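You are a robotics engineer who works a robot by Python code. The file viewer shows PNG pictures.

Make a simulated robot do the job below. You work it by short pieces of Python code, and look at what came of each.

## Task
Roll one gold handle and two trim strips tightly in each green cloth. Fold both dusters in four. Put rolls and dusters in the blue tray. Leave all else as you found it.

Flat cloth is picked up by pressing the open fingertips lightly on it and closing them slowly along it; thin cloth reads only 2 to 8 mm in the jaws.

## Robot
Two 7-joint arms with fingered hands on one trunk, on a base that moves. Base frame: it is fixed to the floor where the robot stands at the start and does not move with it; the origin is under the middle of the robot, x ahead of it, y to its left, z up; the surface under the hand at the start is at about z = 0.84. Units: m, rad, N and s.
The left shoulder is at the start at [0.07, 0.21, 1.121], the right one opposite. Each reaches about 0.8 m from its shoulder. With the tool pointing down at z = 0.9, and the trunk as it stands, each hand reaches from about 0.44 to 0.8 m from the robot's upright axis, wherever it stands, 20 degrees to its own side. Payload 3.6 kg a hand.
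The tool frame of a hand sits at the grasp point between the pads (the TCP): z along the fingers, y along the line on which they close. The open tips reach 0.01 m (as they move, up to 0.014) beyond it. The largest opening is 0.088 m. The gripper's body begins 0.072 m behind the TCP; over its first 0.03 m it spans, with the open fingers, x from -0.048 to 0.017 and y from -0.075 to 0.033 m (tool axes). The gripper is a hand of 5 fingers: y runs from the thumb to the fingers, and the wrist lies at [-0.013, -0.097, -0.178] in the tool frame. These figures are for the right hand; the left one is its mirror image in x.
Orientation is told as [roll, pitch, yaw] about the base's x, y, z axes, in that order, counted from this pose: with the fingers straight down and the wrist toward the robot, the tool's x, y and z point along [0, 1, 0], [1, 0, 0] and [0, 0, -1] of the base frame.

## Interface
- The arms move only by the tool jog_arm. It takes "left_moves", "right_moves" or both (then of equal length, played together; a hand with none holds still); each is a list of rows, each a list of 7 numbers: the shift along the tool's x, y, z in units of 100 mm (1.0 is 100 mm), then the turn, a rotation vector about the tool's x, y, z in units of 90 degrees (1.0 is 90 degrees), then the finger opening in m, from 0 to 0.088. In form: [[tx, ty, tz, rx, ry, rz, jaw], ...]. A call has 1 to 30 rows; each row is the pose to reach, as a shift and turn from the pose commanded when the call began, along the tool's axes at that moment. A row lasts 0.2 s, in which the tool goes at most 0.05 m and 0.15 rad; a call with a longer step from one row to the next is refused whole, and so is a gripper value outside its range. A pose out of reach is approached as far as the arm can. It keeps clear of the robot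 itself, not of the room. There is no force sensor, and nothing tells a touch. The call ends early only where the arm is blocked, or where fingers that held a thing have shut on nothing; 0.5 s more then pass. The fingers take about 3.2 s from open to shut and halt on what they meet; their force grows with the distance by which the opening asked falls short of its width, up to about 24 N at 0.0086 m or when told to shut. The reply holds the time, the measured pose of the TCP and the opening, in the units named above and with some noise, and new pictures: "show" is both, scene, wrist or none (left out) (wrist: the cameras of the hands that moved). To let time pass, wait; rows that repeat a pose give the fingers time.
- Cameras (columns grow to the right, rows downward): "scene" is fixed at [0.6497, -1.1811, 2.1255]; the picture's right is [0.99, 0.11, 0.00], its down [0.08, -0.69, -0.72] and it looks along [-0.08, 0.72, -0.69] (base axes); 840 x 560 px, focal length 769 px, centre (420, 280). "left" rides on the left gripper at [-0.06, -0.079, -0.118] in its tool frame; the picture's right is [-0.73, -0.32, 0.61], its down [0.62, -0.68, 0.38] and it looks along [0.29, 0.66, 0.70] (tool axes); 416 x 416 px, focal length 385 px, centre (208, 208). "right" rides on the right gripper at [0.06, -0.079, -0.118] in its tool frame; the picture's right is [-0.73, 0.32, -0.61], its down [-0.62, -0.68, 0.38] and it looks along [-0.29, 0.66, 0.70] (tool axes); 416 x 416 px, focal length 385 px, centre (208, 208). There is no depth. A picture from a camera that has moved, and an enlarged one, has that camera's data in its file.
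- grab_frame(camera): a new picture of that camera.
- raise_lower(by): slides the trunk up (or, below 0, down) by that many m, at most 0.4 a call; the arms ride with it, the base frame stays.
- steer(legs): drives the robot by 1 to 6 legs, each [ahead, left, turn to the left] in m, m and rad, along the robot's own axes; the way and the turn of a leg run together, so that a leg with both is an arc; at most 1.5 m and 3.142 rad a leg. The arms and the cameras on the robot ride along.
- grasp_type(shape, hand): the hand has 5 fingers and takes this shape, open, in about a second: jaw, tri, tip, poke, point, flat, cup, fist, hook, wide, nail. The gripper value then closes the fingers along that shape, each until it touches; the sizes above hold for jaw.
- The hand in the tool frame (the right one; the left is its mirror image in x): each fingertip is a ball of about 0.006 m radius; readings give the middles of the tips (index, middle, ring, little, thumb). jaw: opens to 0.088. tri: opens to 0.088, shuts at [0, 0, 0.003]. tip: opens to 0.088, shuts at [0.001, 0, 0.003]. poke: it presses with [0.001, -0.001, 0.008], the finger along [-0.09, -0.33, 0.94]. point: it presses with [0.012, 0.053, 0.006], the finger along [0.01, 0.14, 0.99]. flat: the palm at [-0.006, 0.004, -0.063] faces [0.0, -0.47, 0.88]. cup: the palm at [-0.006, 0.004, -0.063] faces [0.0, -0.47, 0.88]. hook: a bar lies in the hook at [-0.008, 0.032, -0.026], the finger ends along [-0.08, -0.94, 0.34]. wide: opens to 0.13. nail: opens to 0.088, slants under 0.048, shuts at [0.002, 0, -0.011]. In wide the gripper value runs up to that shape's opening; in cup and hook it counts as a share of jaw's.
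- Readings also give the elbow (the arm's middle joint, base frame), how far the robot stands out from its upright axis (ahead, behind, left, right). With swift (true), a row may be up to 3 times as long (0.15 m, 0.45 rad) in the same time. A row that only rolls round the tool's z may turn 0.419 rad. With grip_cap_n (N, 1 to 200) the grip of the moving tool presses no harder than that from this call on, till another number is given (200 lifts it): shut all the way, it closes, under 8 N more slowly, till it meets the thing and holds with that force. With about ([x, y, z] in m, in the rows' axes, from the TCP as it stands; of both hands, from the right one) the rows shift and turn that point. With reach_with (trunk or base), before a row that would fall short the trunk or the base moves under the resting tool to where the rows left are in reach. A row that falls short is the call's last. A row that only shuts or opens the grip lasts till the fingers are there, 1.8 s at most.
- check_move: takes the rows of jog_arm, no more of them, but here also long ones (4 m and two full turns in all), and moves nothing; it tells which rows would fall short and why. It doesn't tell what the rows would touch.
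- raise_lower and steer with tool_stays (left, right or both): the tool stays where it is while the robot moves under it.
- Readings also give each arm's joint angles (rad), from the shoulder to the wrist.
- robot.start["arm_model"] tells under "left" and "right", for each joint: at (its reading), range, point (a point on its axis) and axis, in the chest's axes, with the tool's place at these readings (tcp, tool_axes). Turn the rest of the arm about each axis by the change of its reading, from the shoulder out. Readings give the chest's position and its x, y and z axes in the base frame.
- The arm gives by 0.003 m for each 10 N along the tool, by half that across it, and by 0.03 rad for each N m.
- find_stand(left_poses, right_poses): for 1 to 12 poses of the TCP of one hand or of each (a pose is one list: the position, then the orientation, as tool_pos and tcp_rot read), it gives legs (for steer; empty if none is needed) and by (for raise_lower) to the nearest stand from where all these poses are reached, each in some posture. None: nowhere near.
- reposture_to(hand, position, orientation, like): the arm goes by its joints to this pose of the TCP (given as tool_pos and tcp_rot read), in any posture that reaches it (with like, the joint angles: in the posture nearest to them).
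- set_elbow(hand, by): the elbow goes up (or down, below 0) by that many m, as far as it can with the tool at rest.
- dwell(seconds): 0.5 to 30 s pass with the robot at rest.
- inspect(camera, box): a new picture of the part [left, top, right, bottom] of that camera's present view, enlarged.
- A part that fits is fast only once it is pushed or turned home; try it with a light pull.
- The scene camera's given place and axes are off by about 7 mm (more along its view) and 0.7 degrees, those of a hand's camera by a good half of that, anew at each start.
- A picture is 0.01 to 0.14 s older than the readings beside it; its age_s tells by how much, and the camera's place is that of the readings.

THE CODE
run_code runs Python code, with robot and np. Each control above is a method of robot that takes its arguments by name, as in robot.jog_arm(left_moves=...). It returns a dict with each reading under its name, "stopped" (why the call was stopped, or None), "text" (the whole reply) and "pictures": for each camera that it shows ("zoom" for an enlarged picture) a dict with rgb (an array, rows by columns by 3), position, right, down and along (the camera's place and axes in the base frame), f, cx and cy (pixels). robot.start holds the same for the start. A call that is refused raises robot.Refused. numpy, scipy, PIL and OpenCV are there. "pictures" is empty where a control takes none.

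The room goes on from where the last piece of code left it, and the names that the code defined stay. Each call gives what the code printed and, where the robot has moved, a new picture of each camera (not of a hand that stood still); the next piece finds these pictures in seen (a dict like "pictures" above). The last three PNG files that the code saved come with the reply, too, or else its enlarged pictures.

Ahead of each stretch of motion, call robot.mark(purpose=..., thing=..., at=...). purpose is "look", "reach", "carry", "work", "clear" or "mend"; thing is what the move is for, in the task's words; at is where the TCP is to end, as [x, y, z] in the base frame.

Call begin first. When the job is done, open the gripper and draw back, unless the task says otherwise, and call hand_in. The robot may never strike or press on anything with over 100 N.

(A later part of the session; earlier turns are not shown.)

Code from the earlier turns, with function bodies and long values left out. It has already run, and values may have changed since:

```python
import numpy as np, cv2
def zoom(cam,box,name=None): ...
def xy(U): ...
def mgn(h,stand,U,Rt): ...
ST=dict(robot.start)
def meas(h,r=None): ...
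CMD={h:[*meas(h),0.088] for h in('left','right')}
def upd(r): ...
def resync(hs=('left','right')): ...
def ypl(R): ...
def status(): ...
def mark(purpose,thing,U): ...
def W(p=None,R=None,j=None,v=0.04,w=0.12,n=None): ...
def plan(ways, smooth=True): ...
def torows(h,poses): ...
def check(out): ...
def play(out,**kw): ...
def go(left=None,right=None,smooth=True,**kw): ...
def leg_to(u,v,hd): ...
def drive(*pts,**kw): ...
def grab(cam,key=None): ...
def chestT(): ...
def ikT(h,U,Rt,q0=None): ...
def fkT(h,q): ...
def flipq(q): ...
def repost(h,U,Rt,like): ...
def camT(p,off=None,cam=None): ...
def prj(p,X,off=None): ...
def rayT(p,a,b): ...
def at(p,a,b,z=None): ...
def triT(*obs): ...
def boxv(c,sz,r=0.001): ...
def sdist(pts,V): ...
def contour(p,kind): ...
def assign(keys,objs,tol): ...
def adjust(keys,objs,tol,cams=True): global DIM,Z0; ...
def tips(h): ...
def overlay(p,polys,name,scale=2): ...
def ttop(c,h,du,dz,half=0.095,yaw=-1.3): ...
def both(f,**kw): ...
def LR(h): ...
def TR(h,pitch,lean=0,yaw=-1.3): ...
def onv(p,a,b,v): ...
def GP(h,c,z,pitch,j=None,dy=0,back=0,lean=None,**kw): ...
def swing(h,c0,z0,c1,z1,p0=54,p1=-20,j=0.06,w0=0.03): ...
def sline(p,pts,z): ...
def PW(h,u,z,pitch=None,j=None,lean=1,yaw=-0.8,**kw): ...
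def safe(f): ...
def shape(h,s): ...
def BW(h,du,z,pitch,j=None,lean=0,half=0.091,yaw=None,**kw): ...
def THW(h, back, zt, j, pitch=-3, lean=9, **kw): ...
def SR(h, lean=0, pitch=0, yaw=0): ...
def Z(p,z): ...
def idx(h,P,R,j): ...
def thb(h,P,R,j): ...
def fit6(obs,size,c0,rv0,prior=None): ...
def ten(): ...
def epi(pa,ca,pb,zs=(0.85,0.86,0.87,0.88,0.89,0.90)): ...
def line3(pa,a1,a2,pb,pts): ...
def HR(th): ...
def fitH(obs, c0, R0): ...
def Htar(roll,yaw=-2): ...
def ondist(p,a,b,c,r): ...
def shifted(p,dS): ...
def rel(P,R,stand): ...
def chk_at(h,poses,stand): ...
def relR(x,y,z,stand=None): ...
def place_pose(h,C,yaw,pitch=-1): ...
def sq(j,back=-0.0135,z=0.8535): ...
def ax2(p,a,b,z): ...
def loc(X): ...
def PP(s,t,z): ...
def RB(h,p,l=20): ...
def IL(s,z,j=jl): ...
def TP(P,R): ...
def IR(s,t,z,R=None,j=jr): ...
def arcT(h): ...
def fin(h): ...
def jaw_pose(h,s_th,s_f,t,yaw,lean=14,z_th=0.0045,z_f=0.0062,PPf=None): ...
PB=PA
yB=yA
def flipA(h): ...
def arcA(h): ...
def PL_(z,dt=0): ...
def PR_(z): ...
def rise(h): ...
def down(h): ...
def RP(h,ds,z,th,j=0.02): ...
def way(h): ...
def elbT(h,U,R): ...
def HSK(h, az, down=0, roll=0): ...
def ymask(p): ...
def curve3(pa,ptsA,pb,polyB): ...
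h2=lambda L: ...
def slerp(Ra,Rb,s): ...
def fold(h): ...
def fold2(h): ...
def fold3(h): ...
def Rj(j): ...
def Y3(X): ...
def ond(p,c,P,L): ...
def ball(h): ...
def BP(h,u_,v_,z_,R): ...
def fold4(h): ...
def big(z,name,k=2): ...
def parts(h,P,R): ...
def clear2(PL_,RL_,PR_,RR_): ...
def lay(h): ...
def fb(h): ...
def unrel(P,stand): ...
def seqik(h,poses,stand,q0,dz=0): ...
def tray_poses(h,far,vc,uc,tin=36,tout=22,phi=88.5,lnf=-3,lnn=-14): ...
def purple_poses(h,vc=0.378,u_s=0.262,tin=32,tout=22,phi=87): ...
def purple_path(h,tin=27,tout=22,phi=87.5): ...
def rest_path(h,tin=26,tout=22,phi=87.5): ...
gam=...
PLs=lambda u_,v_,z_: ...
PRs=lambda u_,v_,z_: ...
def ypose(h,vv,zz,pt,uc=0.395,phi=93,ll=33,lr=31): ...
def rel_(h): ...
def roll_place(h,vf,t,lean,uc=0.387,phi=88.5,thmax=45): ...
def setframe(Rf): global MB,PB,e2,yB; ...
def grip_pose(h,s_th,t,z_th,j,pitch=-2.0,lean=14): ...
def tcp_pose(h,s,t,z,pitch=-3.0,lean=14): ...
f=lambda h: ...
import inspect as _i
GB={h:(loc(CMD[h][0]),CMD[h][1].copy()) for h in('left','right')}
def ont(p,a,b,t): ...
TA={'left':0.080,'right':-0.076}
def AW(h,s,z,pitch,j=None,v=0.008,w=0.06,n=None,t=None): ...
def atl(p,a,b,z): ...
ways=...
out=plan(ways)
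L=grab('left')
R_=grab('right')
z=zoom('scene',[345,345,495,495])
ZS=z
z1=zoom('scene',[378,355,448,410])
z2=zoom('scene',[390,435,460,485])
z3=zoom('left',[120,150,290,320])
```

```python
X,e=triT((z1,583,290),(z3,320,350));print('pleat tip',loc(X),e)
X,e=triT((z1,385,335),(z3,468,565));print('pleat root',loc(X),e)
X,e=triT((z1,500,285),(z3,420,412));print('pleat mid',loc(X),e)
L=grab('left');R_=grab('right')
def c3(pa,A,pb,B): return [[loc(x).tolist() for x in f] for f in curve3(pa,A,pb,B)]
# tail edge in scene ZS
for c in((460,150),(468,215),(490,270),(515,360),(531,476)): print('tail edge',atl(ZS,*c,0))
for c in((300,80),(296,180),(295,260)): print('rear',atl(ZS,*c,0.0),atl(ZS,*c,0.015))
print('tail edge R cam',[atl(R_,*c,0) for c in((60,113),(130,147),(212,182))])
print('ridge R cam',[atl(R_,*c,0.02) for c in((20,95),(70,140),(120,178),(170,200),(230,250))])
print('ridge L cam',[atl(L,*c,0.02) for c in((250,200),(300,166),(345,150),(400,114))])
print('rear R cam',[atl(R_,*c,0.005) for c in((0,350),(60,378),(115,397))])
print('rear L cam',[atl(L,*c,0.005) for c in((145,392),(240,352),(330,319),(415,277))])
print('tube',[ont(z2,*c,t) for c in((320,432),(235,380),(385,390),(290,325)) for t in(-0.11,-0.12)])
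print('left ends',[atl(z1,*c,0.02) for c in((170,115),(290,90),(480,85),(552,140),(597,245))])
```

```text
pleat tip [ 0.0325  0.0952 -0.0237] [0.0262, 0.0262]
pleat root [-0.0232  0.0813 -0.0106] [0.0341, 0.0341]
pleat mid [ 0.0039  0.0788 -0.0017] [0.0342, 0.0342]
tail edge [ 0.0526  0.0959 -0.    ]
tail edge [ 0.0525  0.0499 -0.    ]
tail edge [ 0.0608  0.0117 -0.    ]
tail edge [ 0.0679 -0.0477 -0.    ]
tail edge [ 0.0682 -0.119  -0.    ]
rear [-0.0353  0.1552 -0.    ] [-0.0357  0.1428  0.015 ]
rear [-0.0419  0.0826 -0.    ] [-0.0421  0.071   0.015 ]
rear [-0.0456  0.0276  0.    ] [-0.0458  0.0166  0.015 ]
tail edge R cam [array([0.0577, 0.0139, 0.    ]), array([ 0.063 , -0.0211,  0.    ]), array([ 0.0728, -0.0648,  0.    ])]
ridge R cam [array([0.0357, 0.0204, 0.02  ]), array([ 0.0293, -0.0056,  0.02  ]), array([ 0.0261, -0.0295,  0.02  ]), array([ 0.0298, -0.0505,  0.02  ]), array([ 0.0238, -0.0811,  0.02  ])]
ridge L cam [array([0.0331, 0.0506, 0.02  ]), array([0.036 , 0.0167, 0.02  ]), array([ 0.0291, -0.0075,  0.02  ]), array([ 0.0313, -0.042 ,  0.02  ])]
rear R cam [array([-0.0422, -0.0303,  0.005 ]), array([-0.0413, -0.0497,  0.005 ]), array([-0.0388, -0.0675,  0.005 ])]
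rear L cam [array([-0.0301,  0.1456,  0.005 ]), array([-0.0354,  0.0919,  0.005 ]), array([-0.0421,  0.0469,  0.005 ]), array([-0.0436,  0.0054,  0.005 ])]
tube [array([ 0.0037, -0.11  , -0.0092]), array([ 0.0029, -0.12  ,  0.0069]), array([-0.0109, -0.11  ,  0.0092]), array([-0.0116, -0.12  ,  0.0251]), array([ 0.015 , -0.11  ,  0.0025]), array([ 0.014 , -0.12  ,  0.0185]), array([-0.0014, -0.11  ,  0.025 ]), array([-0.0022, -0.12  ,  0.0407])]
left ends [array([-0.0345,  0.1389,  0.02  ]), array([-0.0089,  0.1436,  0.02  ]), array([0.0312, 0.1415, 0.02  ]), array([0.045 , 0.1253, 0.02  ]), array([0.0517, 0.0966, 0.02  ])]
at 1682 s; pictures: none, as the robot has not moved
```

```python
FT={h:np.array(ST[h+'_fingertips']) for h in TA};print(FT)
FT['left']=FT['right']*[-1,1,1]
def FW(h,s,t,z,pitch,j=0.08,v=0.006,w=0.07,n=None,lean=14):
    R=TR(h,pitch,lean,yB);T=FT[h][1:3]@R.T;c=T.mean(0);c[2]=T[:,2].min()
    return W(PP(s,t,z)-c,R,j,v=v,w=w,n=n)
mark('mend','tail of roll A',PP(0.04,-0.076,0.03))
ways={'right':[FW('right',0.055,-0.0907,0.0040,7),FW('right',0.058,-0.0907,0.0040,16),FW('right',0.068,-0.0907,0.0040,24),FW('right',0.080,-0.0907,0.0040,28)],
      'left':[FW('left',0.025,0.09,0.055,6,v=0.012),FW('left',0.04,0.085,0.052,15,v=0.012),FW('left',0.055,0.08,0.045,23,v=0.012),FW('left',0.062,0.078,0.036,28,v=0.012)]}
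out=plan(ways,smooth=False);print(check(out)[:80],len(out['left']))
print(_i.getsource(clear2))
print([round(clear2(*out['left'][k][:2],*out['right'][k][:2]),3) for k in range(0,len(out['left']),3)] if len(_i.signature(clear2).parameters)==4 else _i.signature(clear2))
```

```text
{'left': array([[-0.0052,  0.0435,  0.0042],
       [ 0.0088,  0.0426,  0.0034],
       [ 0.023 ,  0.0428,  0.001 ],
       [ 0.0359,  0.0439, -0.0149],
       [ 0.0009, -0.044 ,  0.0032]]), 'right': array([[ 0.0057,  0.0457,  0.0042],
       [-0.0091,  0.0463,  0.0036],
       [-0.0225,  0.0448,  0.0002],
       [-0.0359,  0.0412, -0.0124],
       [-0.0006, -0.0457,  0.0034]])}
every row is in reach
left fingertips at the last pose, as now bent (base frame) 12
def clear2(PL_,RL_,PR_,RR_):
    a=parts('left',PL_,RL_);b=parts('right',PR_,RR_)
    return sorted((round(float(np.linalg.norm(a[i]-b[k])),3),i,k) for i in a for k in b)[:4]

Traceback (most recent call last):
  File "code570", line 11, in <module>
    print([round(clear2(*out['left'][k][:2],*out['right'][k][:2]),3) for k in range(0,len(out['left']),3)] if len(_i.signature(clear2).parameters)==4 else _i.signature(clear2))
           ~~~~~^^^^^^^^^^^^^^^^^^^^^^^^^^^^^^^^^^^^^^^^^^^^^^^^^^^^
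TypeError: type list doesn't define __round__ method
at 1682 s; pictures: scene
```

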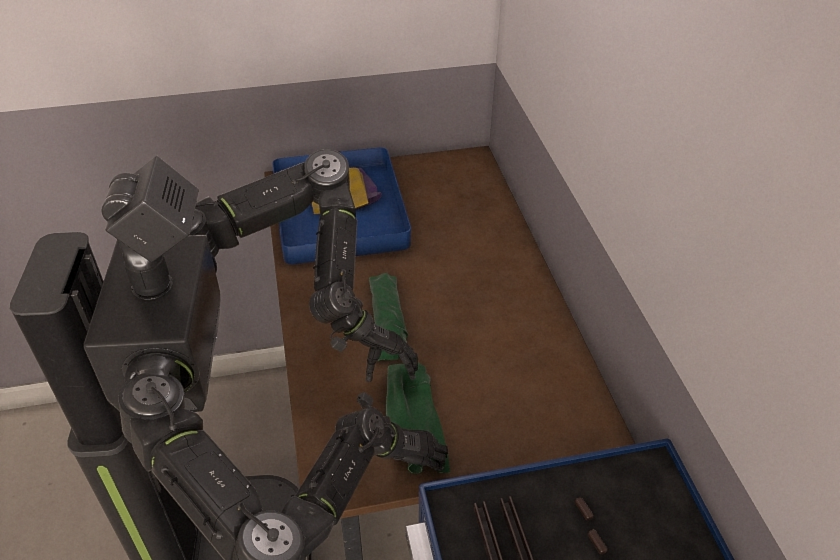

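```python
print(clear2(*GB['left'][0:0],CMD['left'][0],CMD['left'][1],CMD['right'][0],CMD['right'][1]))
a=tcp_pose('left',0,0.08,0.01);b=tcp_pose('right',0,-0.076,0.01);print('ref',clear2(*a,*b))
ways['left']=[FW('left',0.025,0.094,0.055,6,v=0.012,lean=16),FW('left',0.04,0.09,0.052,15,v=0.012,lean=18),FW('left',0.055,0.085,0.045,23,v=0.012,lean=20),FW('left',0.062,0.082,0.036,28,v=0.012,lean=20)]
out=plan(ways,smooth=False);print(check(out)[:80],len(out['left']))
for k in range(2,len(out['left']),3): print(clear2(*out['left'][k][:2],*out['right'][k][:2])[:2])
```

```text
[(0.117, 'cam', 'cam'), (0.153, 'tcp', 'cam'), (0.164, 'palm', 'cam'), (0.169, 'tcp', 'tcp')]
ref [(0.097, 'cam', 'cam'), (0.156, 'tcp', 'tcp'), (0.173, 'cam', 'mid'), (0.173, 'mid', 'cam')]
every row is in reach
left fingertips at the last pose, as now bent (base frame) 12
[(0.117, 'cam', 'cam'), (0.156, 'tcp', 'cam')]
[(0.114, 'cam', 'cam'), (0.158, 'tcp', 'cam')]
[(0.111, 'cam', 'cam'), (0.153, 'tcp', 'tcp')]
[(0.105, 'cam', 'cam'), (0.148, 'tcp', 'tcp')]
at 1682 s; pictures: scene
```

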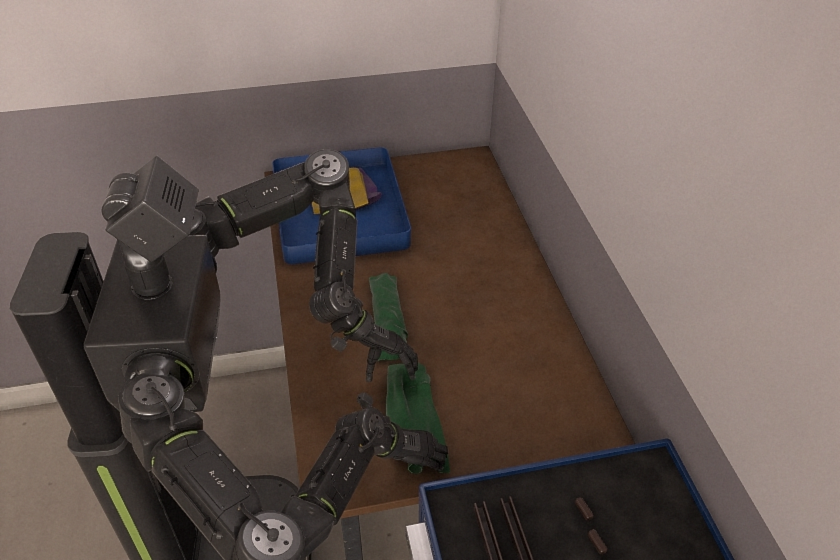

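```python
safe(lambda:play(out));status()
def look(box=[345,345,495,495]):
    global L,R_,ZS
    for h in('left','right'): print(h,[loc(t).tolist() for t in tips(h)])
    L=grab('left');R_=grab('right');gam(L,'l.png',0.75,2);gam(R_,'r.png',0.75,2)
    ZS=zoom('scene',box);gam(ZS,'s.png',0.75);ZS['cam']='scene'
look()
```

```text
t 1684.7 stopped None stand [-0.049 -0.29 ] -8.1 chest z 1.124
  left [ 0.4601 -0.36    0.906 ] [ -7.7  28.1 -20.1] w 0.0809 err mm [-0.3 -0.1  0.5] 0.2 q [ 1.7   0.46 -1.83  1.62  1.62 -1.03  1.36] elb [ 0.35 -0.02  1.15]
  right [ 0.4585 -0.5043  0.8726] [-7.4 28.1 14.1] w 0.0787 err mm [-0.2  0.2  0.3] 0.1 q [ 1.53  0.75 -1.68  1.6   1.54 -1.17  0.98] elb [ 0.21 -0.73  1.11]
left [[0.0638, 0.0622, 0.0414], [0.0631, 0.0757, 0.0376], [0.0624, 0.0884, 0.0351], [0.0651, 0.1067, 0.0453], [-0.0168, 0.0676, 0.0842]]
right [[0.0788, -0.0695, 0.0081], [0.0785, -0.0836, 0.0061], [0.0778, -0.0982, 0.0062], [0.0792, -0.1122, 0.0151], [0.0014, -0.0752, 0.05]]
at 1685 s; pictures: scene, right, left, l.png, r.png, s.png
```

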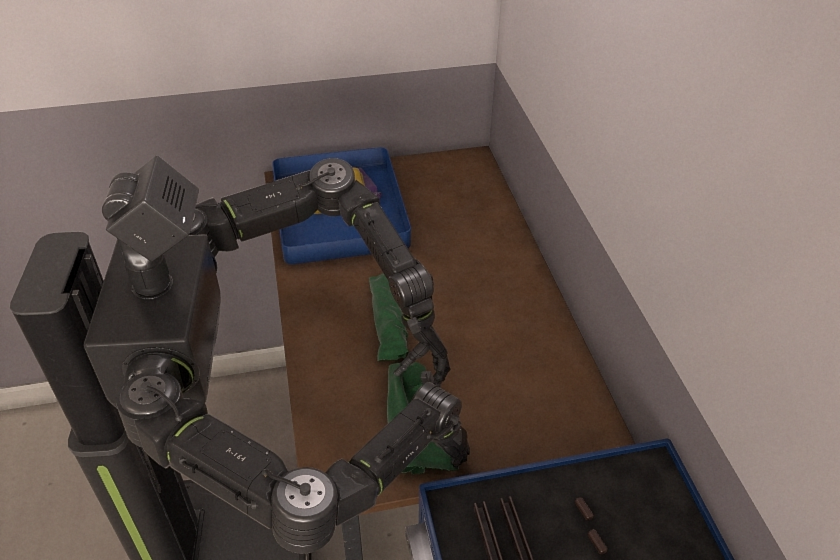

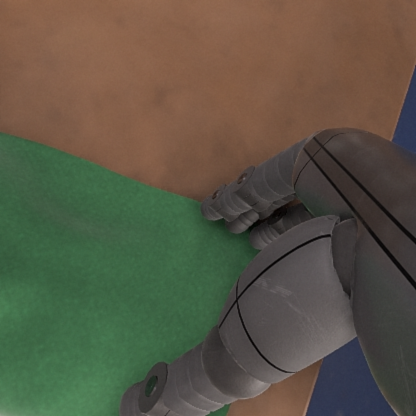

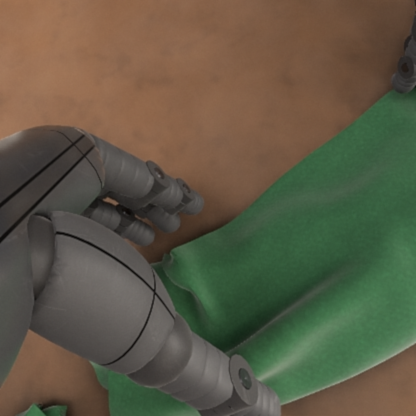

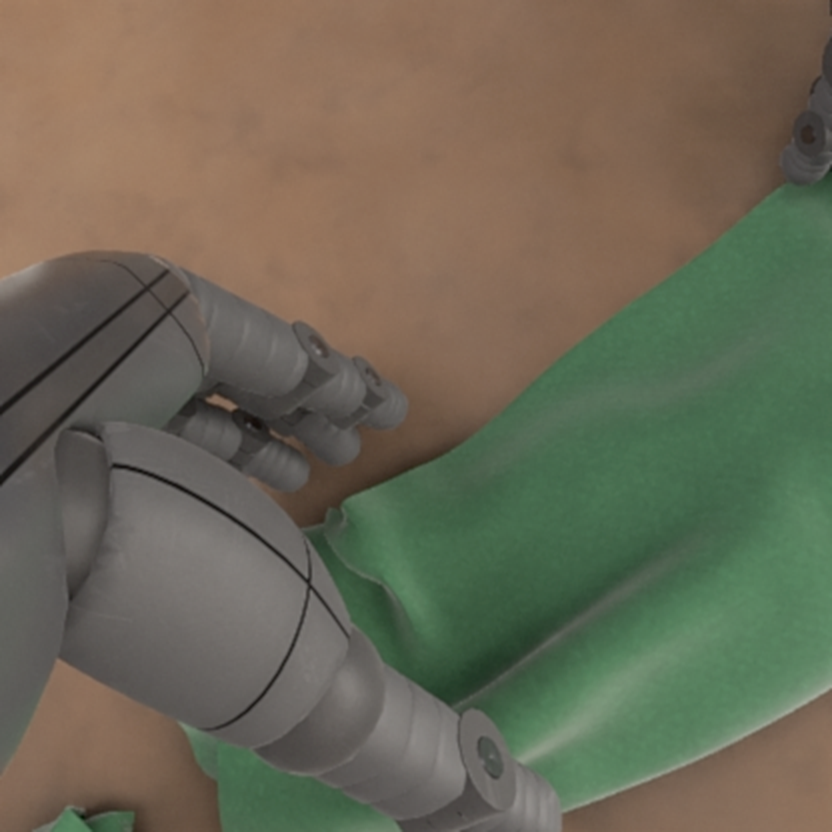

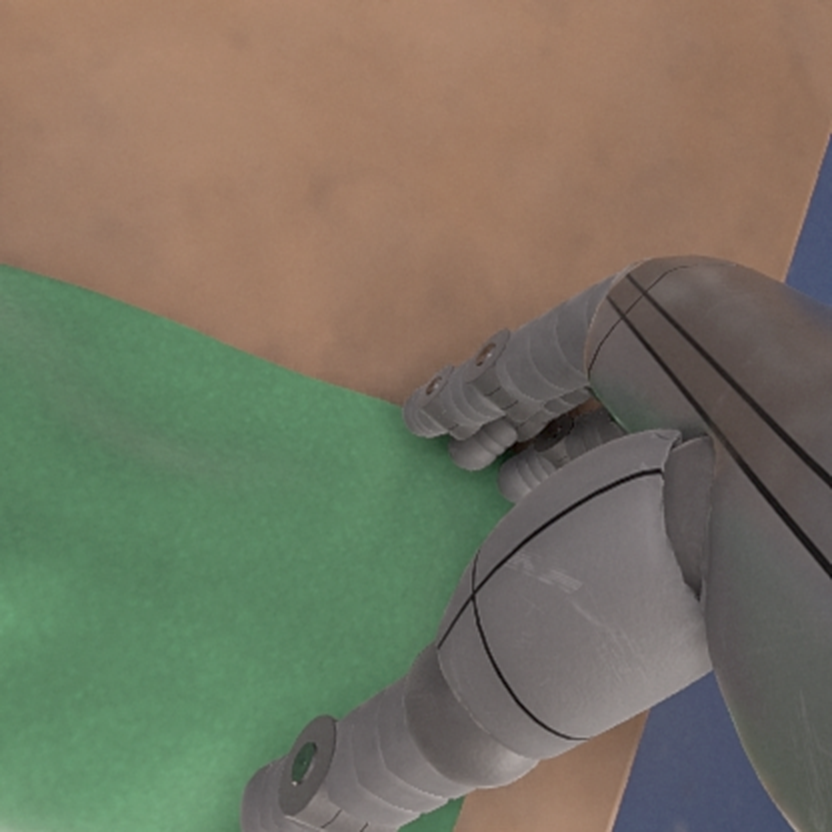

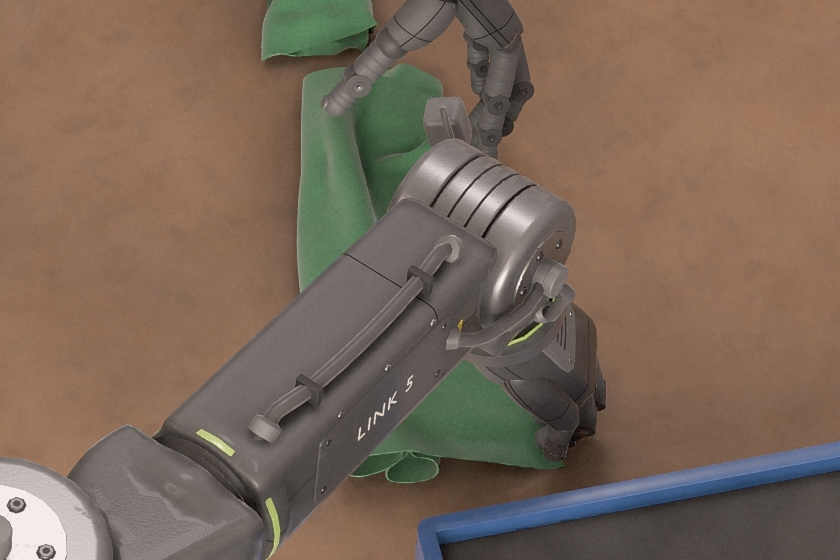

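```python
z3=zoom('left',[135,225,245,335]);gam(z3,'l.png',0.55,2);z3['cam']='left'
z4=zoom('left',[60,300,260,416]);gam(z4,'l2.png',0.55,2);z4['cam']='left'
z2=zoom('scene',[390,450,470,485]);gam(z2,'s2.png',0.6);z2['cam']='scene'
print([atl(L,*c,0) for c in((172,250),(200,237),(228,224),(270,187),(330,142),(385,95))])
print([atl(L,*c,0.02) for c in((172,250),(165,258),(170,278),(195,295),(210,320))])
```

```text
[array([0.0549, 0.0862, 0.    ]), array([0.0543, 0.0686, 0.    ]), array([0.0537, 0.0511, 0.    ]), array([0.0617, 0.0204, 0.    ]), array([ 0.0692, -0.0216,  0.    ]), array([ 0.0791, -0.062 ,  0.    ])]
[array([0.0513, 0.0828, 0.02  ]), array([0.0492, 0.0878, 0.02  ]), array([0.0389, 0.0897, 0.02  ]), array([0.0257, 0.0818, 0.02  ]), array([0.0116, 0.0802, 0.02  ])]
at 1685 s; pictures: l.png, l2.png, s2.png
```

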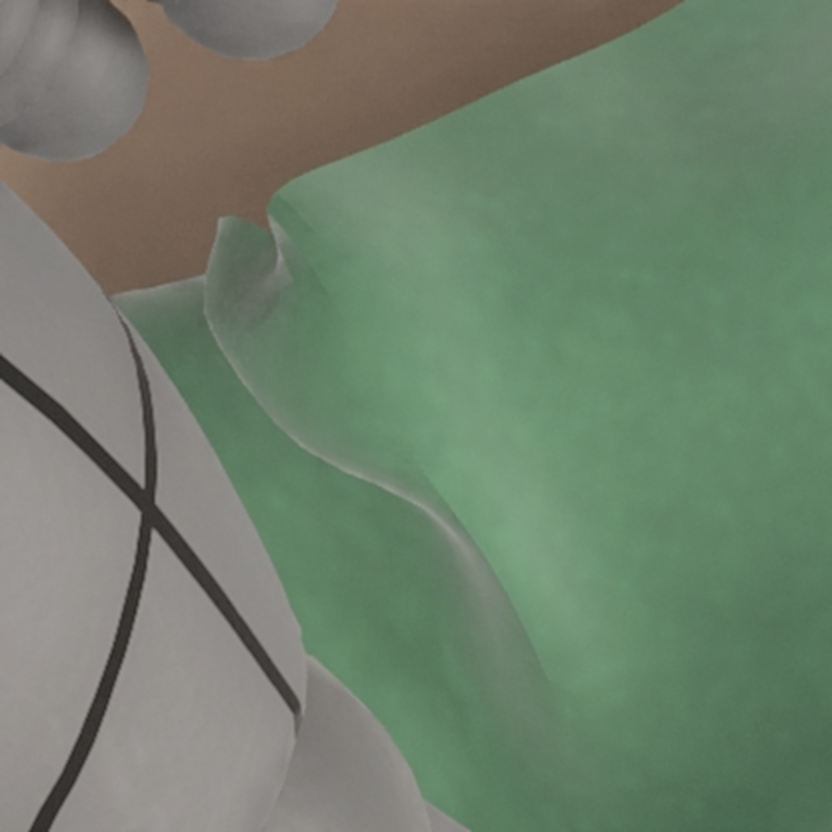

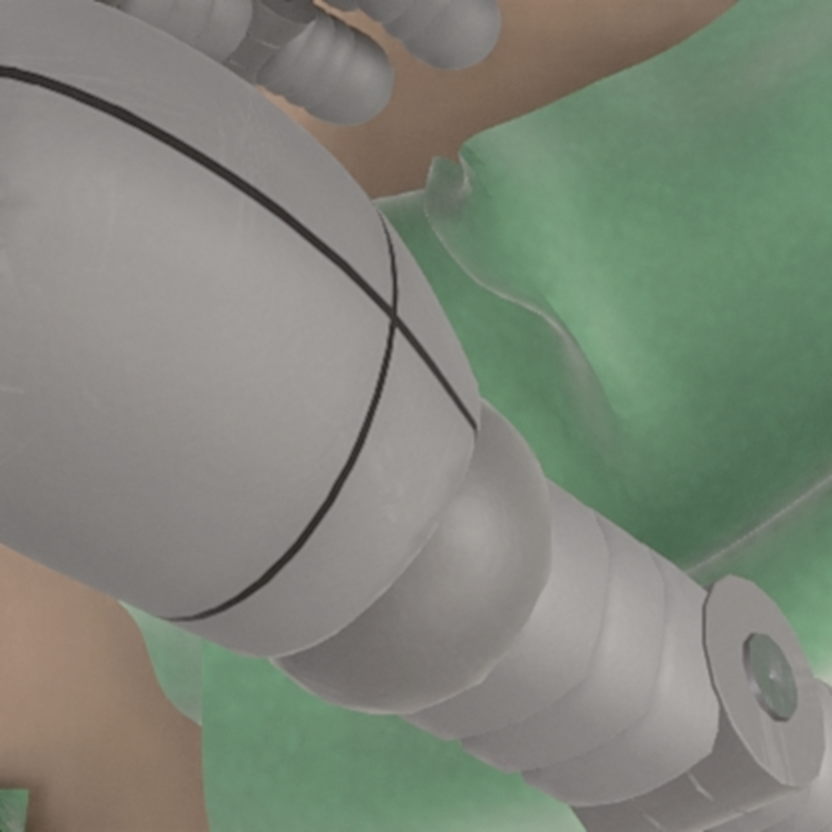

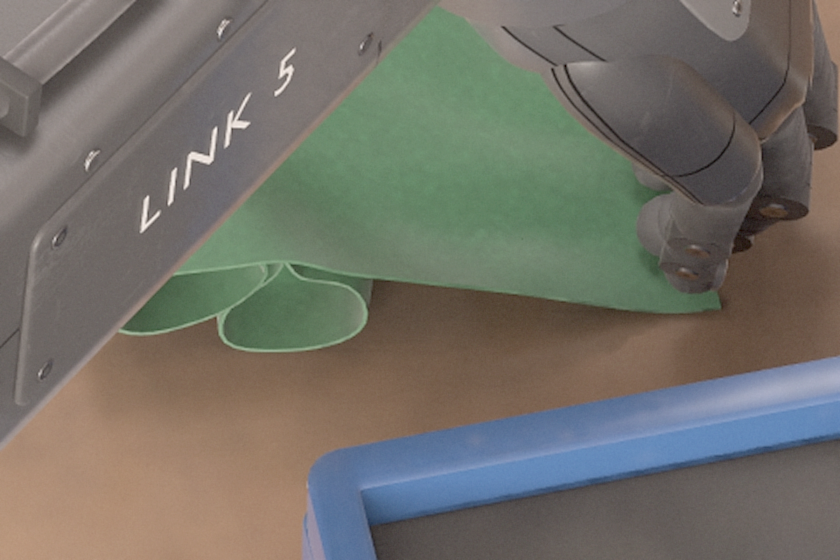

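```python
mark('mend','tail of roll A',PP(0.05,0.0,0.03))
ways={'right':[FW('right',0.079,-0.091,0.012,28,lean=17,v=0.008),FW('right',0.063,-0.094,0.013,28,lean=22,v=0.008),FW('right',0.062,-0.094,0.0025,28,lean=22,v=0.004)],
      'left':[FW('left',0.058,0.055,0.034,28,lean=25,v=0.014),FW('left',0.0535,0.026,0.020,28,lean=28,v=0.014),FW('left',0.0525,0.024,0.0025,28,lean=28,v=0.004)]}
out=plan(ways,smooth=False);print(check(out)[:200],len(out['left']))
print(clear2(*out['left'][-1][:2],*out['right'][-1][:2]))
```

```text
every row is in reach
left fingertips at the last pose, as now bent (base frame): [[0.593, -0.252, 0.852], [0.588, -0.24, 0.847], [0.585, -0.226, 0.843], [0.583, -0.208, 0.85], [0.512, -0.262, 0.894]] 10
[(0.082, 'cam', 'cam'), (0.091, 'tcp', 'tcp'), (0.156, 'mid', 'cam'), (0.157, 'palm', 'cam')]
at 1685 s; pictures: scene
```

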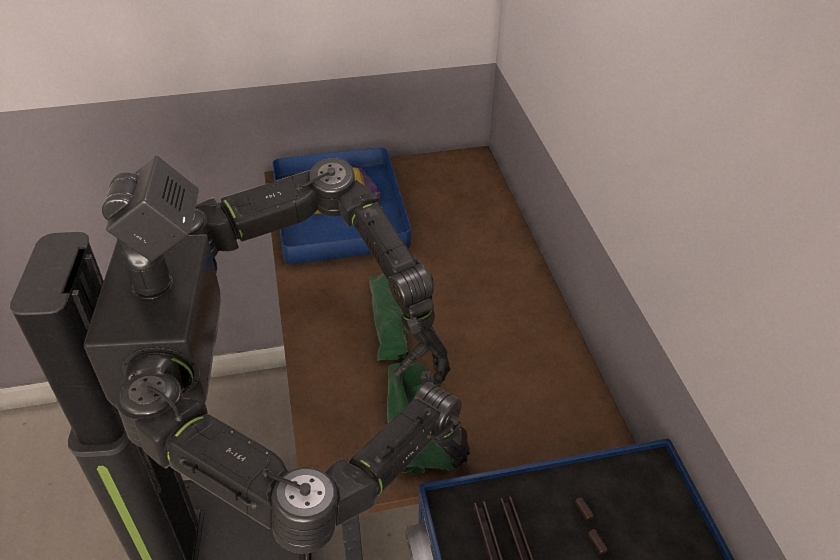

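```python
ways['right'].append(FW('right',0.078,-0.094,0.0025,28,lean=22,v=0.004))
ways['left'].append(FW('left',0.084,0.028,0.0025,28,lean=28,v=0.004))
out=plan(ways,smooth=False);print(check(out)[:60],len(out['left']))
safe(lambda:play(out));status();look()
```

```text
every row is in reach
left fingertips at the last pose, as n 18
t 1689.2 stopped None stand [-0.049 -0.29 ] -8.1 chest z 1.1246
  left [ 0.4748 -0.416   0.8778] [ -7.6  27.4 -27.9] w 0.0806 err mm [-1.3 -0.7  3.3] 0.6 q [ 1.59  0.34 -1.81  1.46  1.57 -0.9   1.41] elb [ 0.36 -0.06  1.12]
  right [ 0.4559 -0.5083  0.8755] [-7.7 27.5 21.7] w 0.0787 err mm [-1.2  0.3  2.9] 0.6 q [ 1.48  0.82 -1.63  1.62  1.57 -1.09  0.99] elb [ 0.19 -0.74  1.1 ]
left [[0.0864, 0.0085, 0.0143], [0.0849, 0.0213, 0.009], [0.0832, 0.0333, 0.0059], [0.0848, 0.0531, 0.0129], [0.0049, 0.0136, 0.0556]]
right [[0.0783, -0.0737, 0.0122], [0.0785, -0.0876, 0.0079], [0.0773, -0.1013, 0.0053], [0.0798, -0.1189, 0.0132], [-0.0017, -0.0793, 0.0538]]
at 1689 s; pictures: scene, right, left, l.png, r.png, s.png
```

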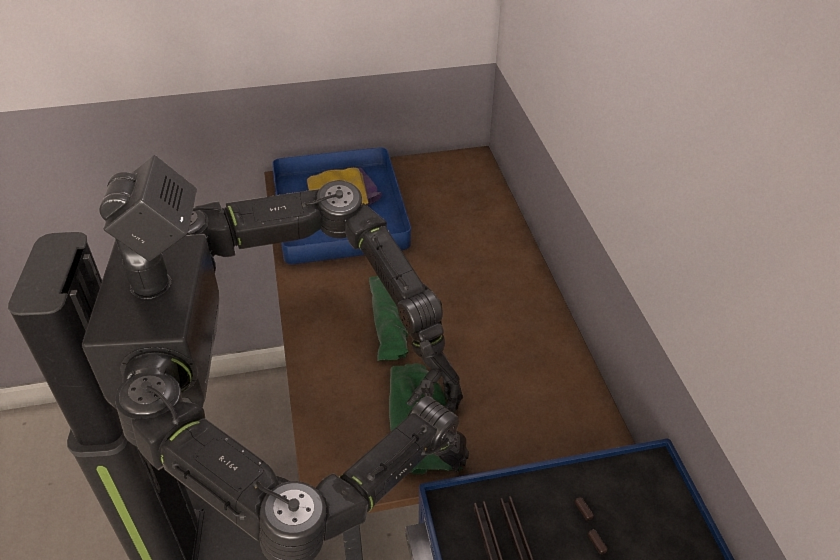

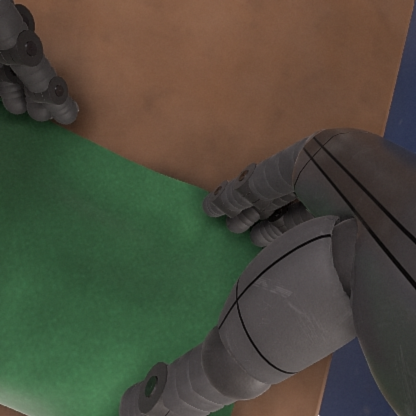

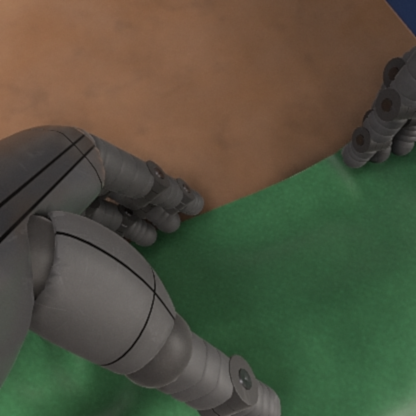

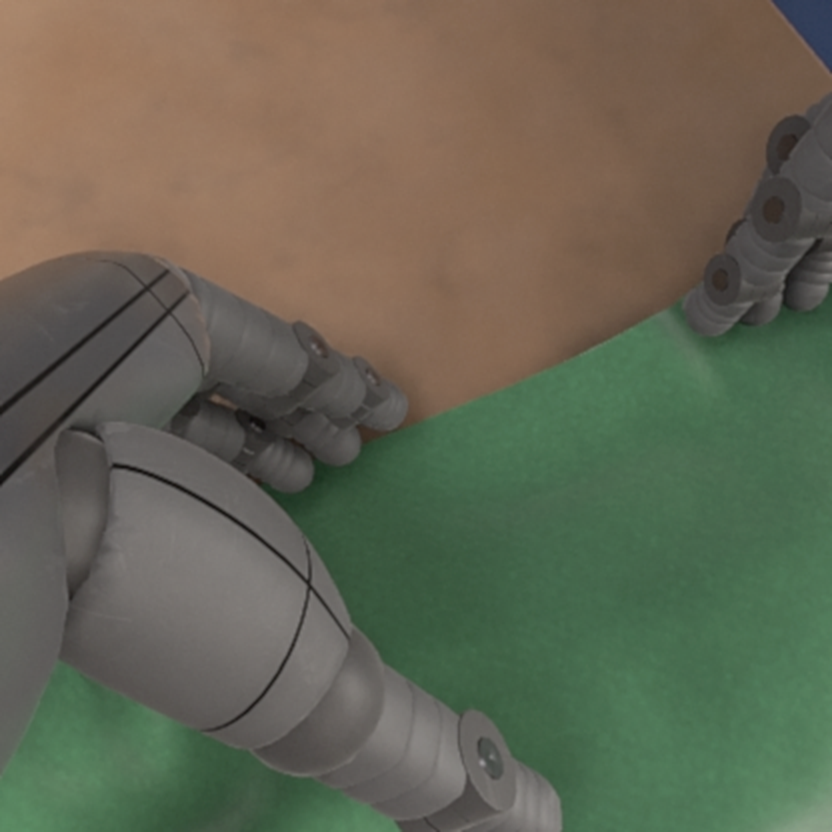

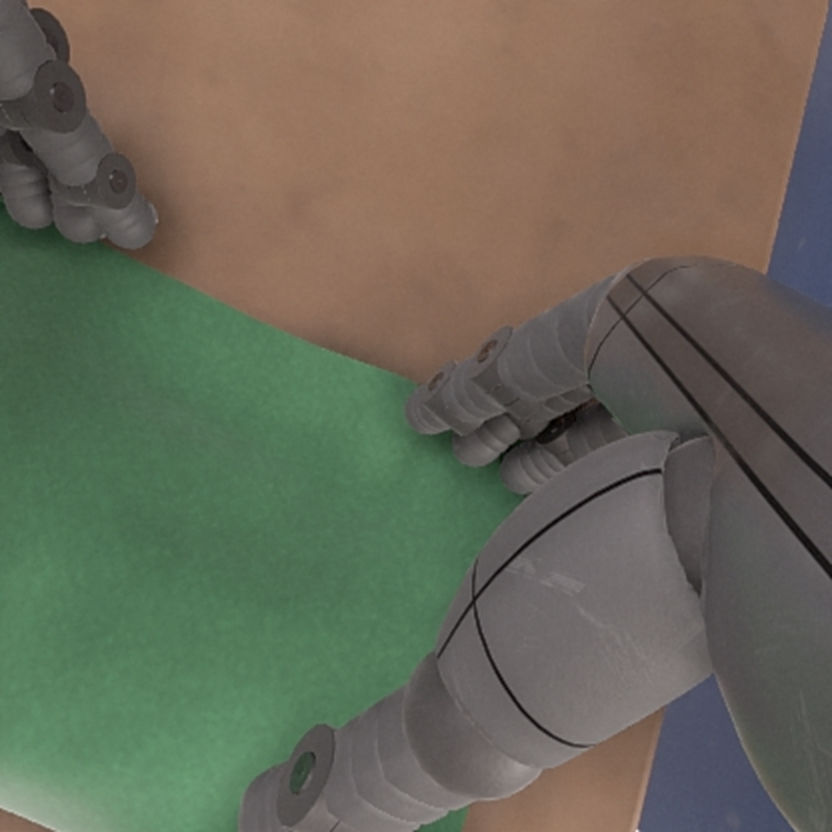

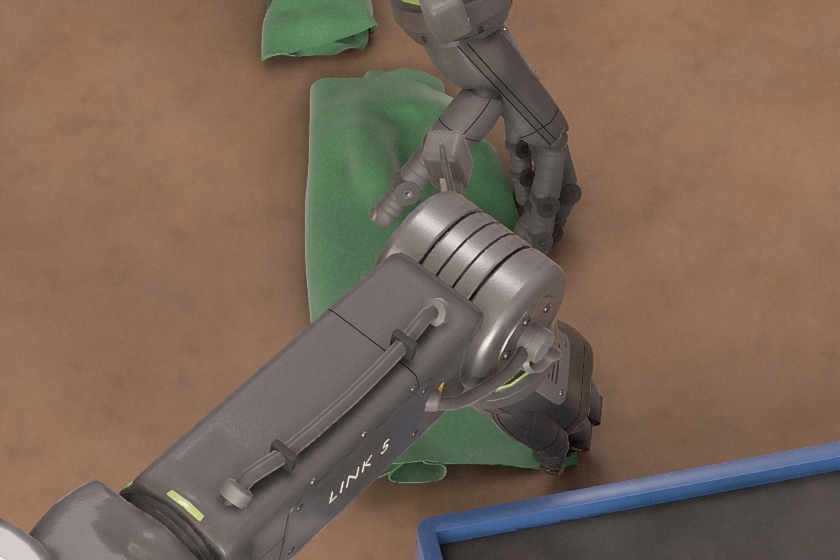

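```python
print([atl(ZS,*c,0.003) for c in((515,212),(503,170),(490,146),(450,97),(430,78),(385,70),(312,85),(306,220),(311,320))])
z1=zoom('scene',[385,350,465,410]);gam(z1,'s1.png',0.6);z1['cam']='scene'
z2=zoom('scene',[395,450,475,485]);gam(z2,'s2.png',0.6);z2['cam']='scene'
```

```text
[array([0.0786, 0.0475, 0.003 ]), array([0.0751, 0.0773, 0.003 ]), array([0.0696, 0.095 , 0.003 ]), array([0.0503, 0.1326, 0.003 ]), array([0.0401, 0.1478, 0.003 ]), array([0.0145, 0.156 , 0.003 ]), array([-0.0287,  0.1484,  0.003 ]), array([-0.038,  0.052,  0.003]), array([-0.0393, -0.0148,  0.003 ])]
at 1689 s; pictures: s1.png, s2.png
```

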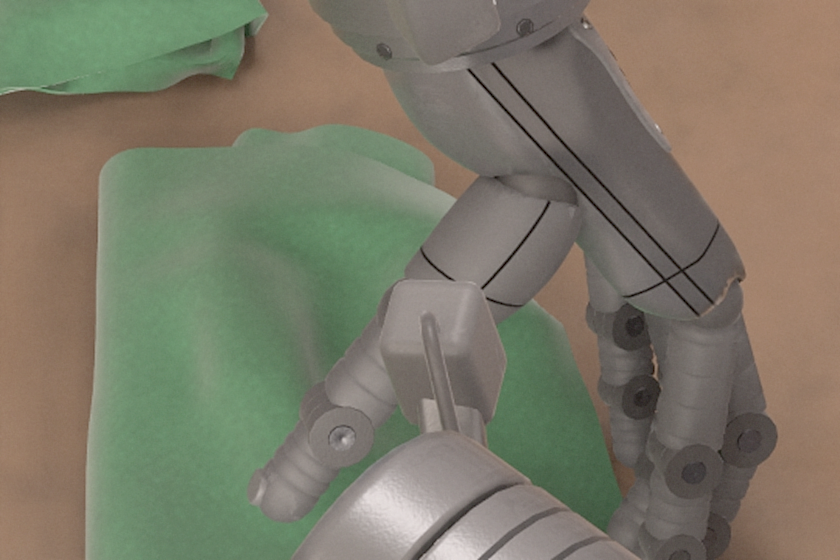

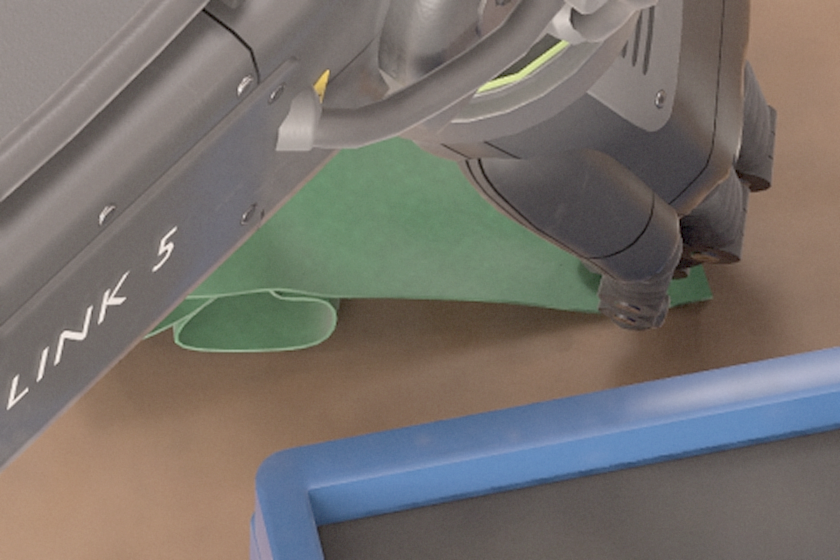

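```python
mark('mend','tail of roll A',PP(0.07,0.0,0.03))
ways={'left':[FW('left',0.083,0.031,0.013,28,lean=27,v=0.008),FW('left',0.064,0.070,0.016,28,lean=20,v=0.014),FW('left',0.063,0.074,0.003,28,lean=18,v=0.004),FW('left',0.080,0.076,0.003,28,lean=18,v=0.004),FW('left',0.111,0.079,0.003,28,lean=18,v=0.004)],
      'right':[FW('right',0.078,-0.094,0.011,28,lean=21,v=0.008),FW('right',0.072,-0.087,0.012,28,lean=18,v=0.008),FW('right',0.072,-0.087,0.003,28,lean=18,v=0.004),FW('right',0.074,-0.087,0.003,28,lean=18,v=0.004),FW('right',0.103,-0.087,0.003,28,lean=18,v=0.004)]}
out=plan(ways,smooth=False);print(check(out)[:60],len(out['left']))
safe(lambda:play(out));status();look([355,345,505,495])
```

```text
every row is in reach
left fingertips at the last pose, as n 23
t 1694.4 stopped None stand [-0.049 -0.29 ] -8.1 chest z 1.1215
  left [ 0.5069 -0.3701  0.8751] [ -7.7  27.6 -18.1] w 0.0812 err mm [-1.4 -0.6  3.3] 0.4 q [ 1.61  0.34 -1.82  1.33  1.65 -1.04  1.16] elb [ 0.36 -0.06  1.13]
  right [ 0.4815 -0.5042  0.8745] [-7.5 27.6 17.8] w 0.0787 err mm [-0.9  0.2  2.7] 0.4 q [ 1.52  0.71 -1.66  1.49  1.59 -1.14  0.92] elb [ 0.21 -0.72  1.1 ]
left [[0.1116, 0.0584, 0.0106], [0.1102, 0.0706, 0.0065], [0.1098, 0.0852, 0.0054], [0.1136, 0.1028, 0.016], [0.0307, 0.0637, 0.053]]
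right [[0.1029, -0.0662, 0.0107], [0.1035, -0.0804, 0.0072], [0.1029, -0.0943, 0.0055], [0.106, -0.1113, 0.0145], [0.0235, -0.0717, 0.0526]]
at 1694 s; pictures: scene, right, left, l.png, r.png, s.png
```

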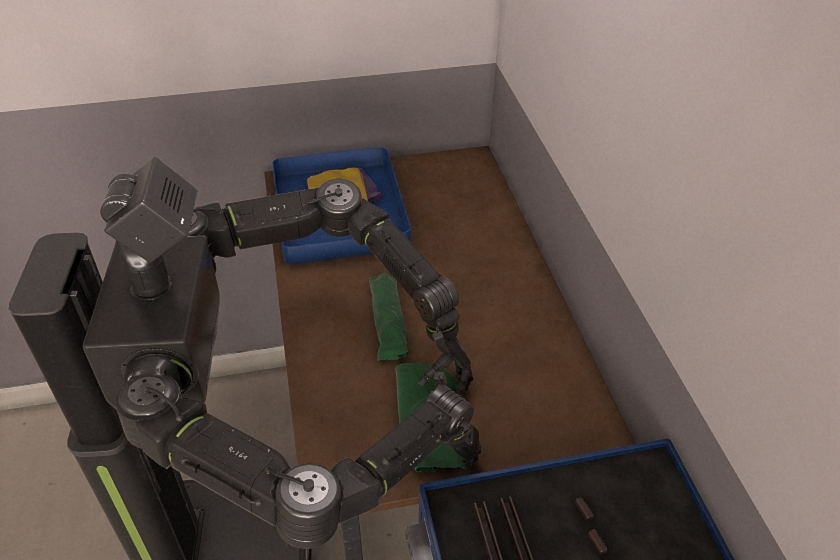

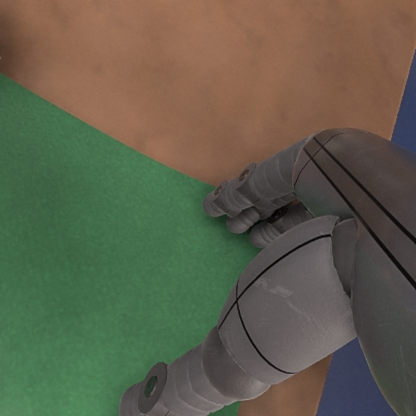

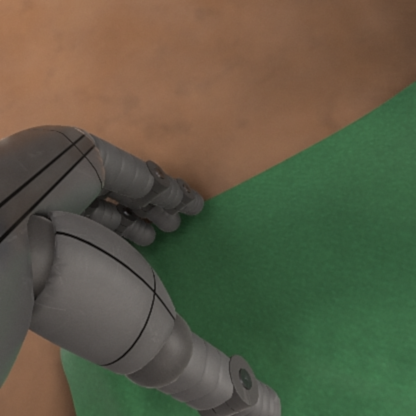

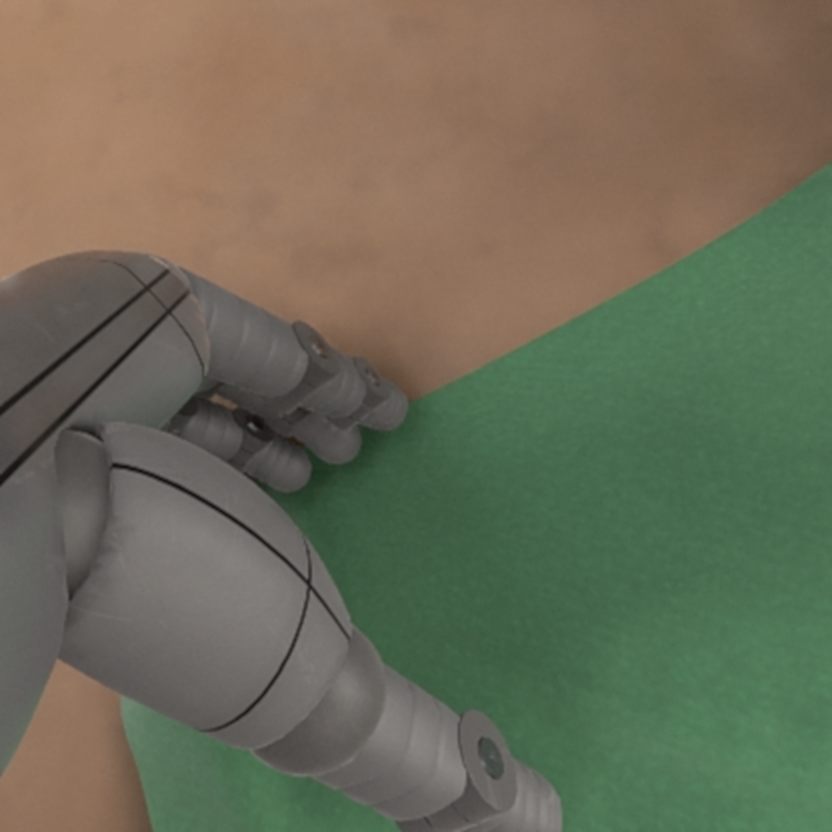

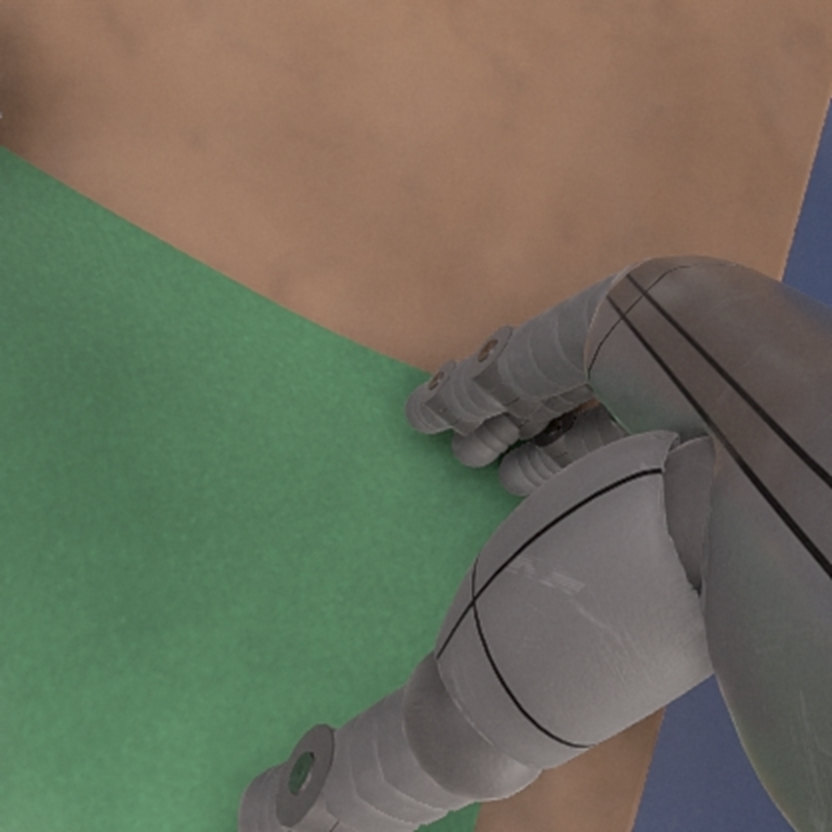

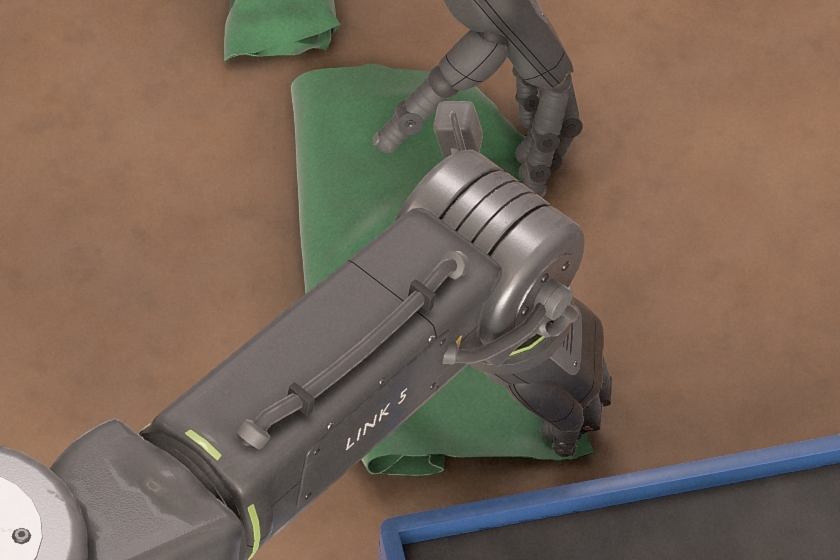

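```python
print('rear',[atl(ZS,*c,0.012) for c in((292,85),(298,180),(305,285),(362,465))])
print('tail',[atl(ZS,*c,0.002) for c in((480,92),(515,130),(592,452))],[atl(L,*c,0) for c in((208,200),(300,152),(415,84))],[atl(R_,*c,0) for c in((0,74),(100,130),(212,186))])
z2=zoom('scene',[400,450,480,485]);gam(z2,'s2.png',0.6);z2['cam']='scene'
z1=zoom('scene',[390,355,470,415]);gam(z1,'s1.png',0.6);z1['cam']='scene'
```

```text
rear [array([-0.019 ,  0.1401,  0.012 ]), array([-0.0202,  0.0714,  0.012 ]), array([-0.0212,  0.0001,  0.012 ]), array([ 0.0003, -0.1141,  0.012 ])]
tail [array([0.0897, 0.1338, 0.002 ]), array([0.1065, 0.1042, 0.002 ]), array([ 0.1206, -0.1105,  0.002 ])] [array([0.1115, 0.0507, 0.    ]), array([0.1107, 0.0004, 0.    ]), array([ 0.1131, -0.0624,  0.    ])] [array([0.1103, 0.0537, 0.    ]), array([ 0.11  , -0.0004,  0.    ]), array([ 0.1127, -0.0618,  0.    ])]
at 1694 s; pictures: s2.png, s1.png
```

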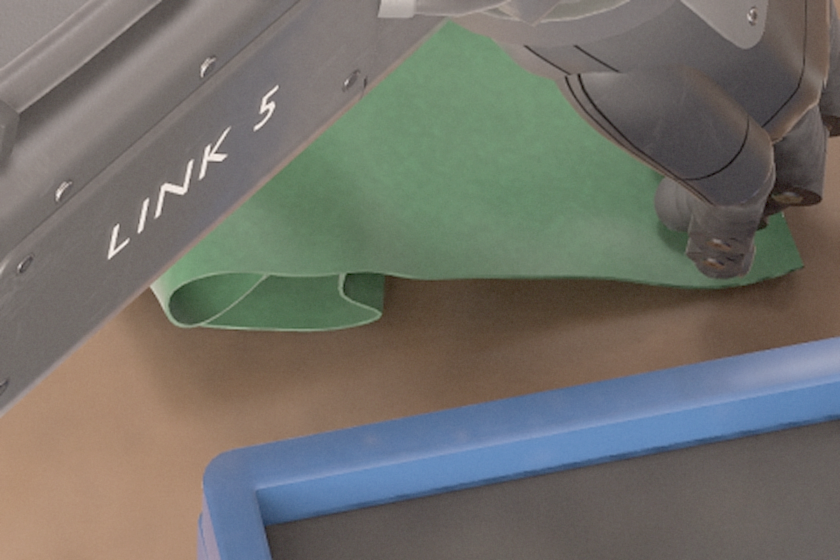

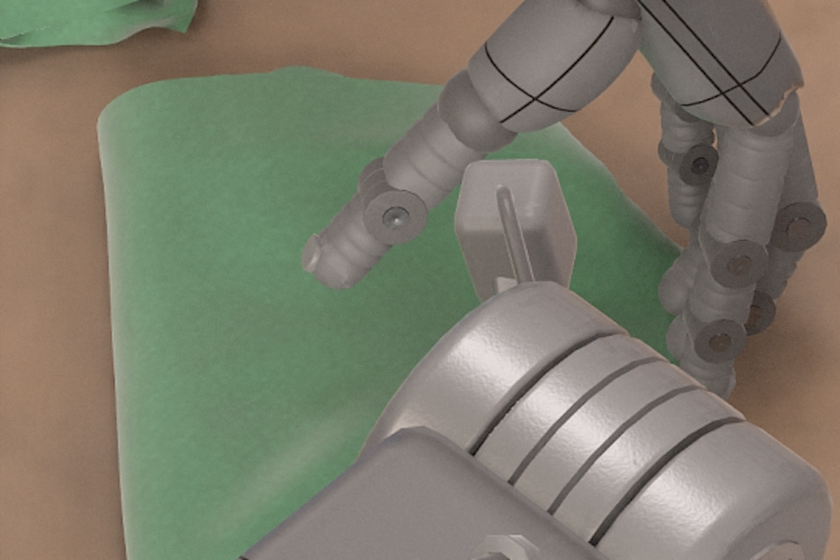

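```python
mark('mend','tail of roll A',PP(0.02,0.0,0.045))
ways={'left':[FW('left',0.127,0.081,0.003,28,lean=18,v=0.004),FW('left',0.126,0.083,0.016,27,lean=17,v=0.007),FW('left',0.095,0.092,0.042,12,lean=15,v=0.014,j=0.084),AW('left',0.018,0.048,-3,j=0.088,v=0.014,t=0.088)],
      'right':[FW('right',0.106,-0.087,0.003,28,lean=18,v=0.004),FW('right',0.105,-0.087,0.016,27,lean=17,v=0.007),FW('right',0.085,-0.085,0.042,12,lean=15,v=0.014,j=0.084),AW('right',0.018,0.048,-3,j=0.088,v=0.014,t=-0.068)]}
out=plan(ways,smooth=False);print(check(out)[:60],len(out['left']))
safe(lambda:play(out));status();look([355,345,505,495])
```

```text
every row is in reach
left fingertips at the last pose, as n 16
t 1698.2 stopped None stand [-0.049 -0.29 ] -8.1 chest z 1.1242
  left [ 0.4558 -0.3388  0.8896] [ -7.4  -3.1 -14. ] w 0.0859 err mm [-0.   0.1  0.1] 0.2 q [ 1.76  0.52 -2.01  2.05  0.75 -1.05  1.95] elb [0.34 0.   1.16]
  right [ 0.4358 -0.4937  0.8896] [-7.2 -2.9 13.8] w 0.0865 err mm [ 0.3 -0.1  0.1] 0.4 q [ 1.5   0.96 -1.73  2.14  0.76 -1.    1.5 ] elb [ 0.15 -0.77  1.11]
left [[0.064, 0.0826, 0.0489], [0.0675, 0.0955, 0.0454], [0.0687, 0.1116, 0.045], [0.0662, 0.1273, 0.057], [-0.033, 0.088, 0.0447]]
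right [[0.0671, -0.0625, 0.049], [0.0687, -0.0774, 0.0446], [0.0689, -0.09, 0.045], [0.0666, -0.1066, 0.0576], [-0.0315, -0.0691, 0.0445]]
at 1698 s; pictures: scene, right, left, l.png, r.png, s.png
```

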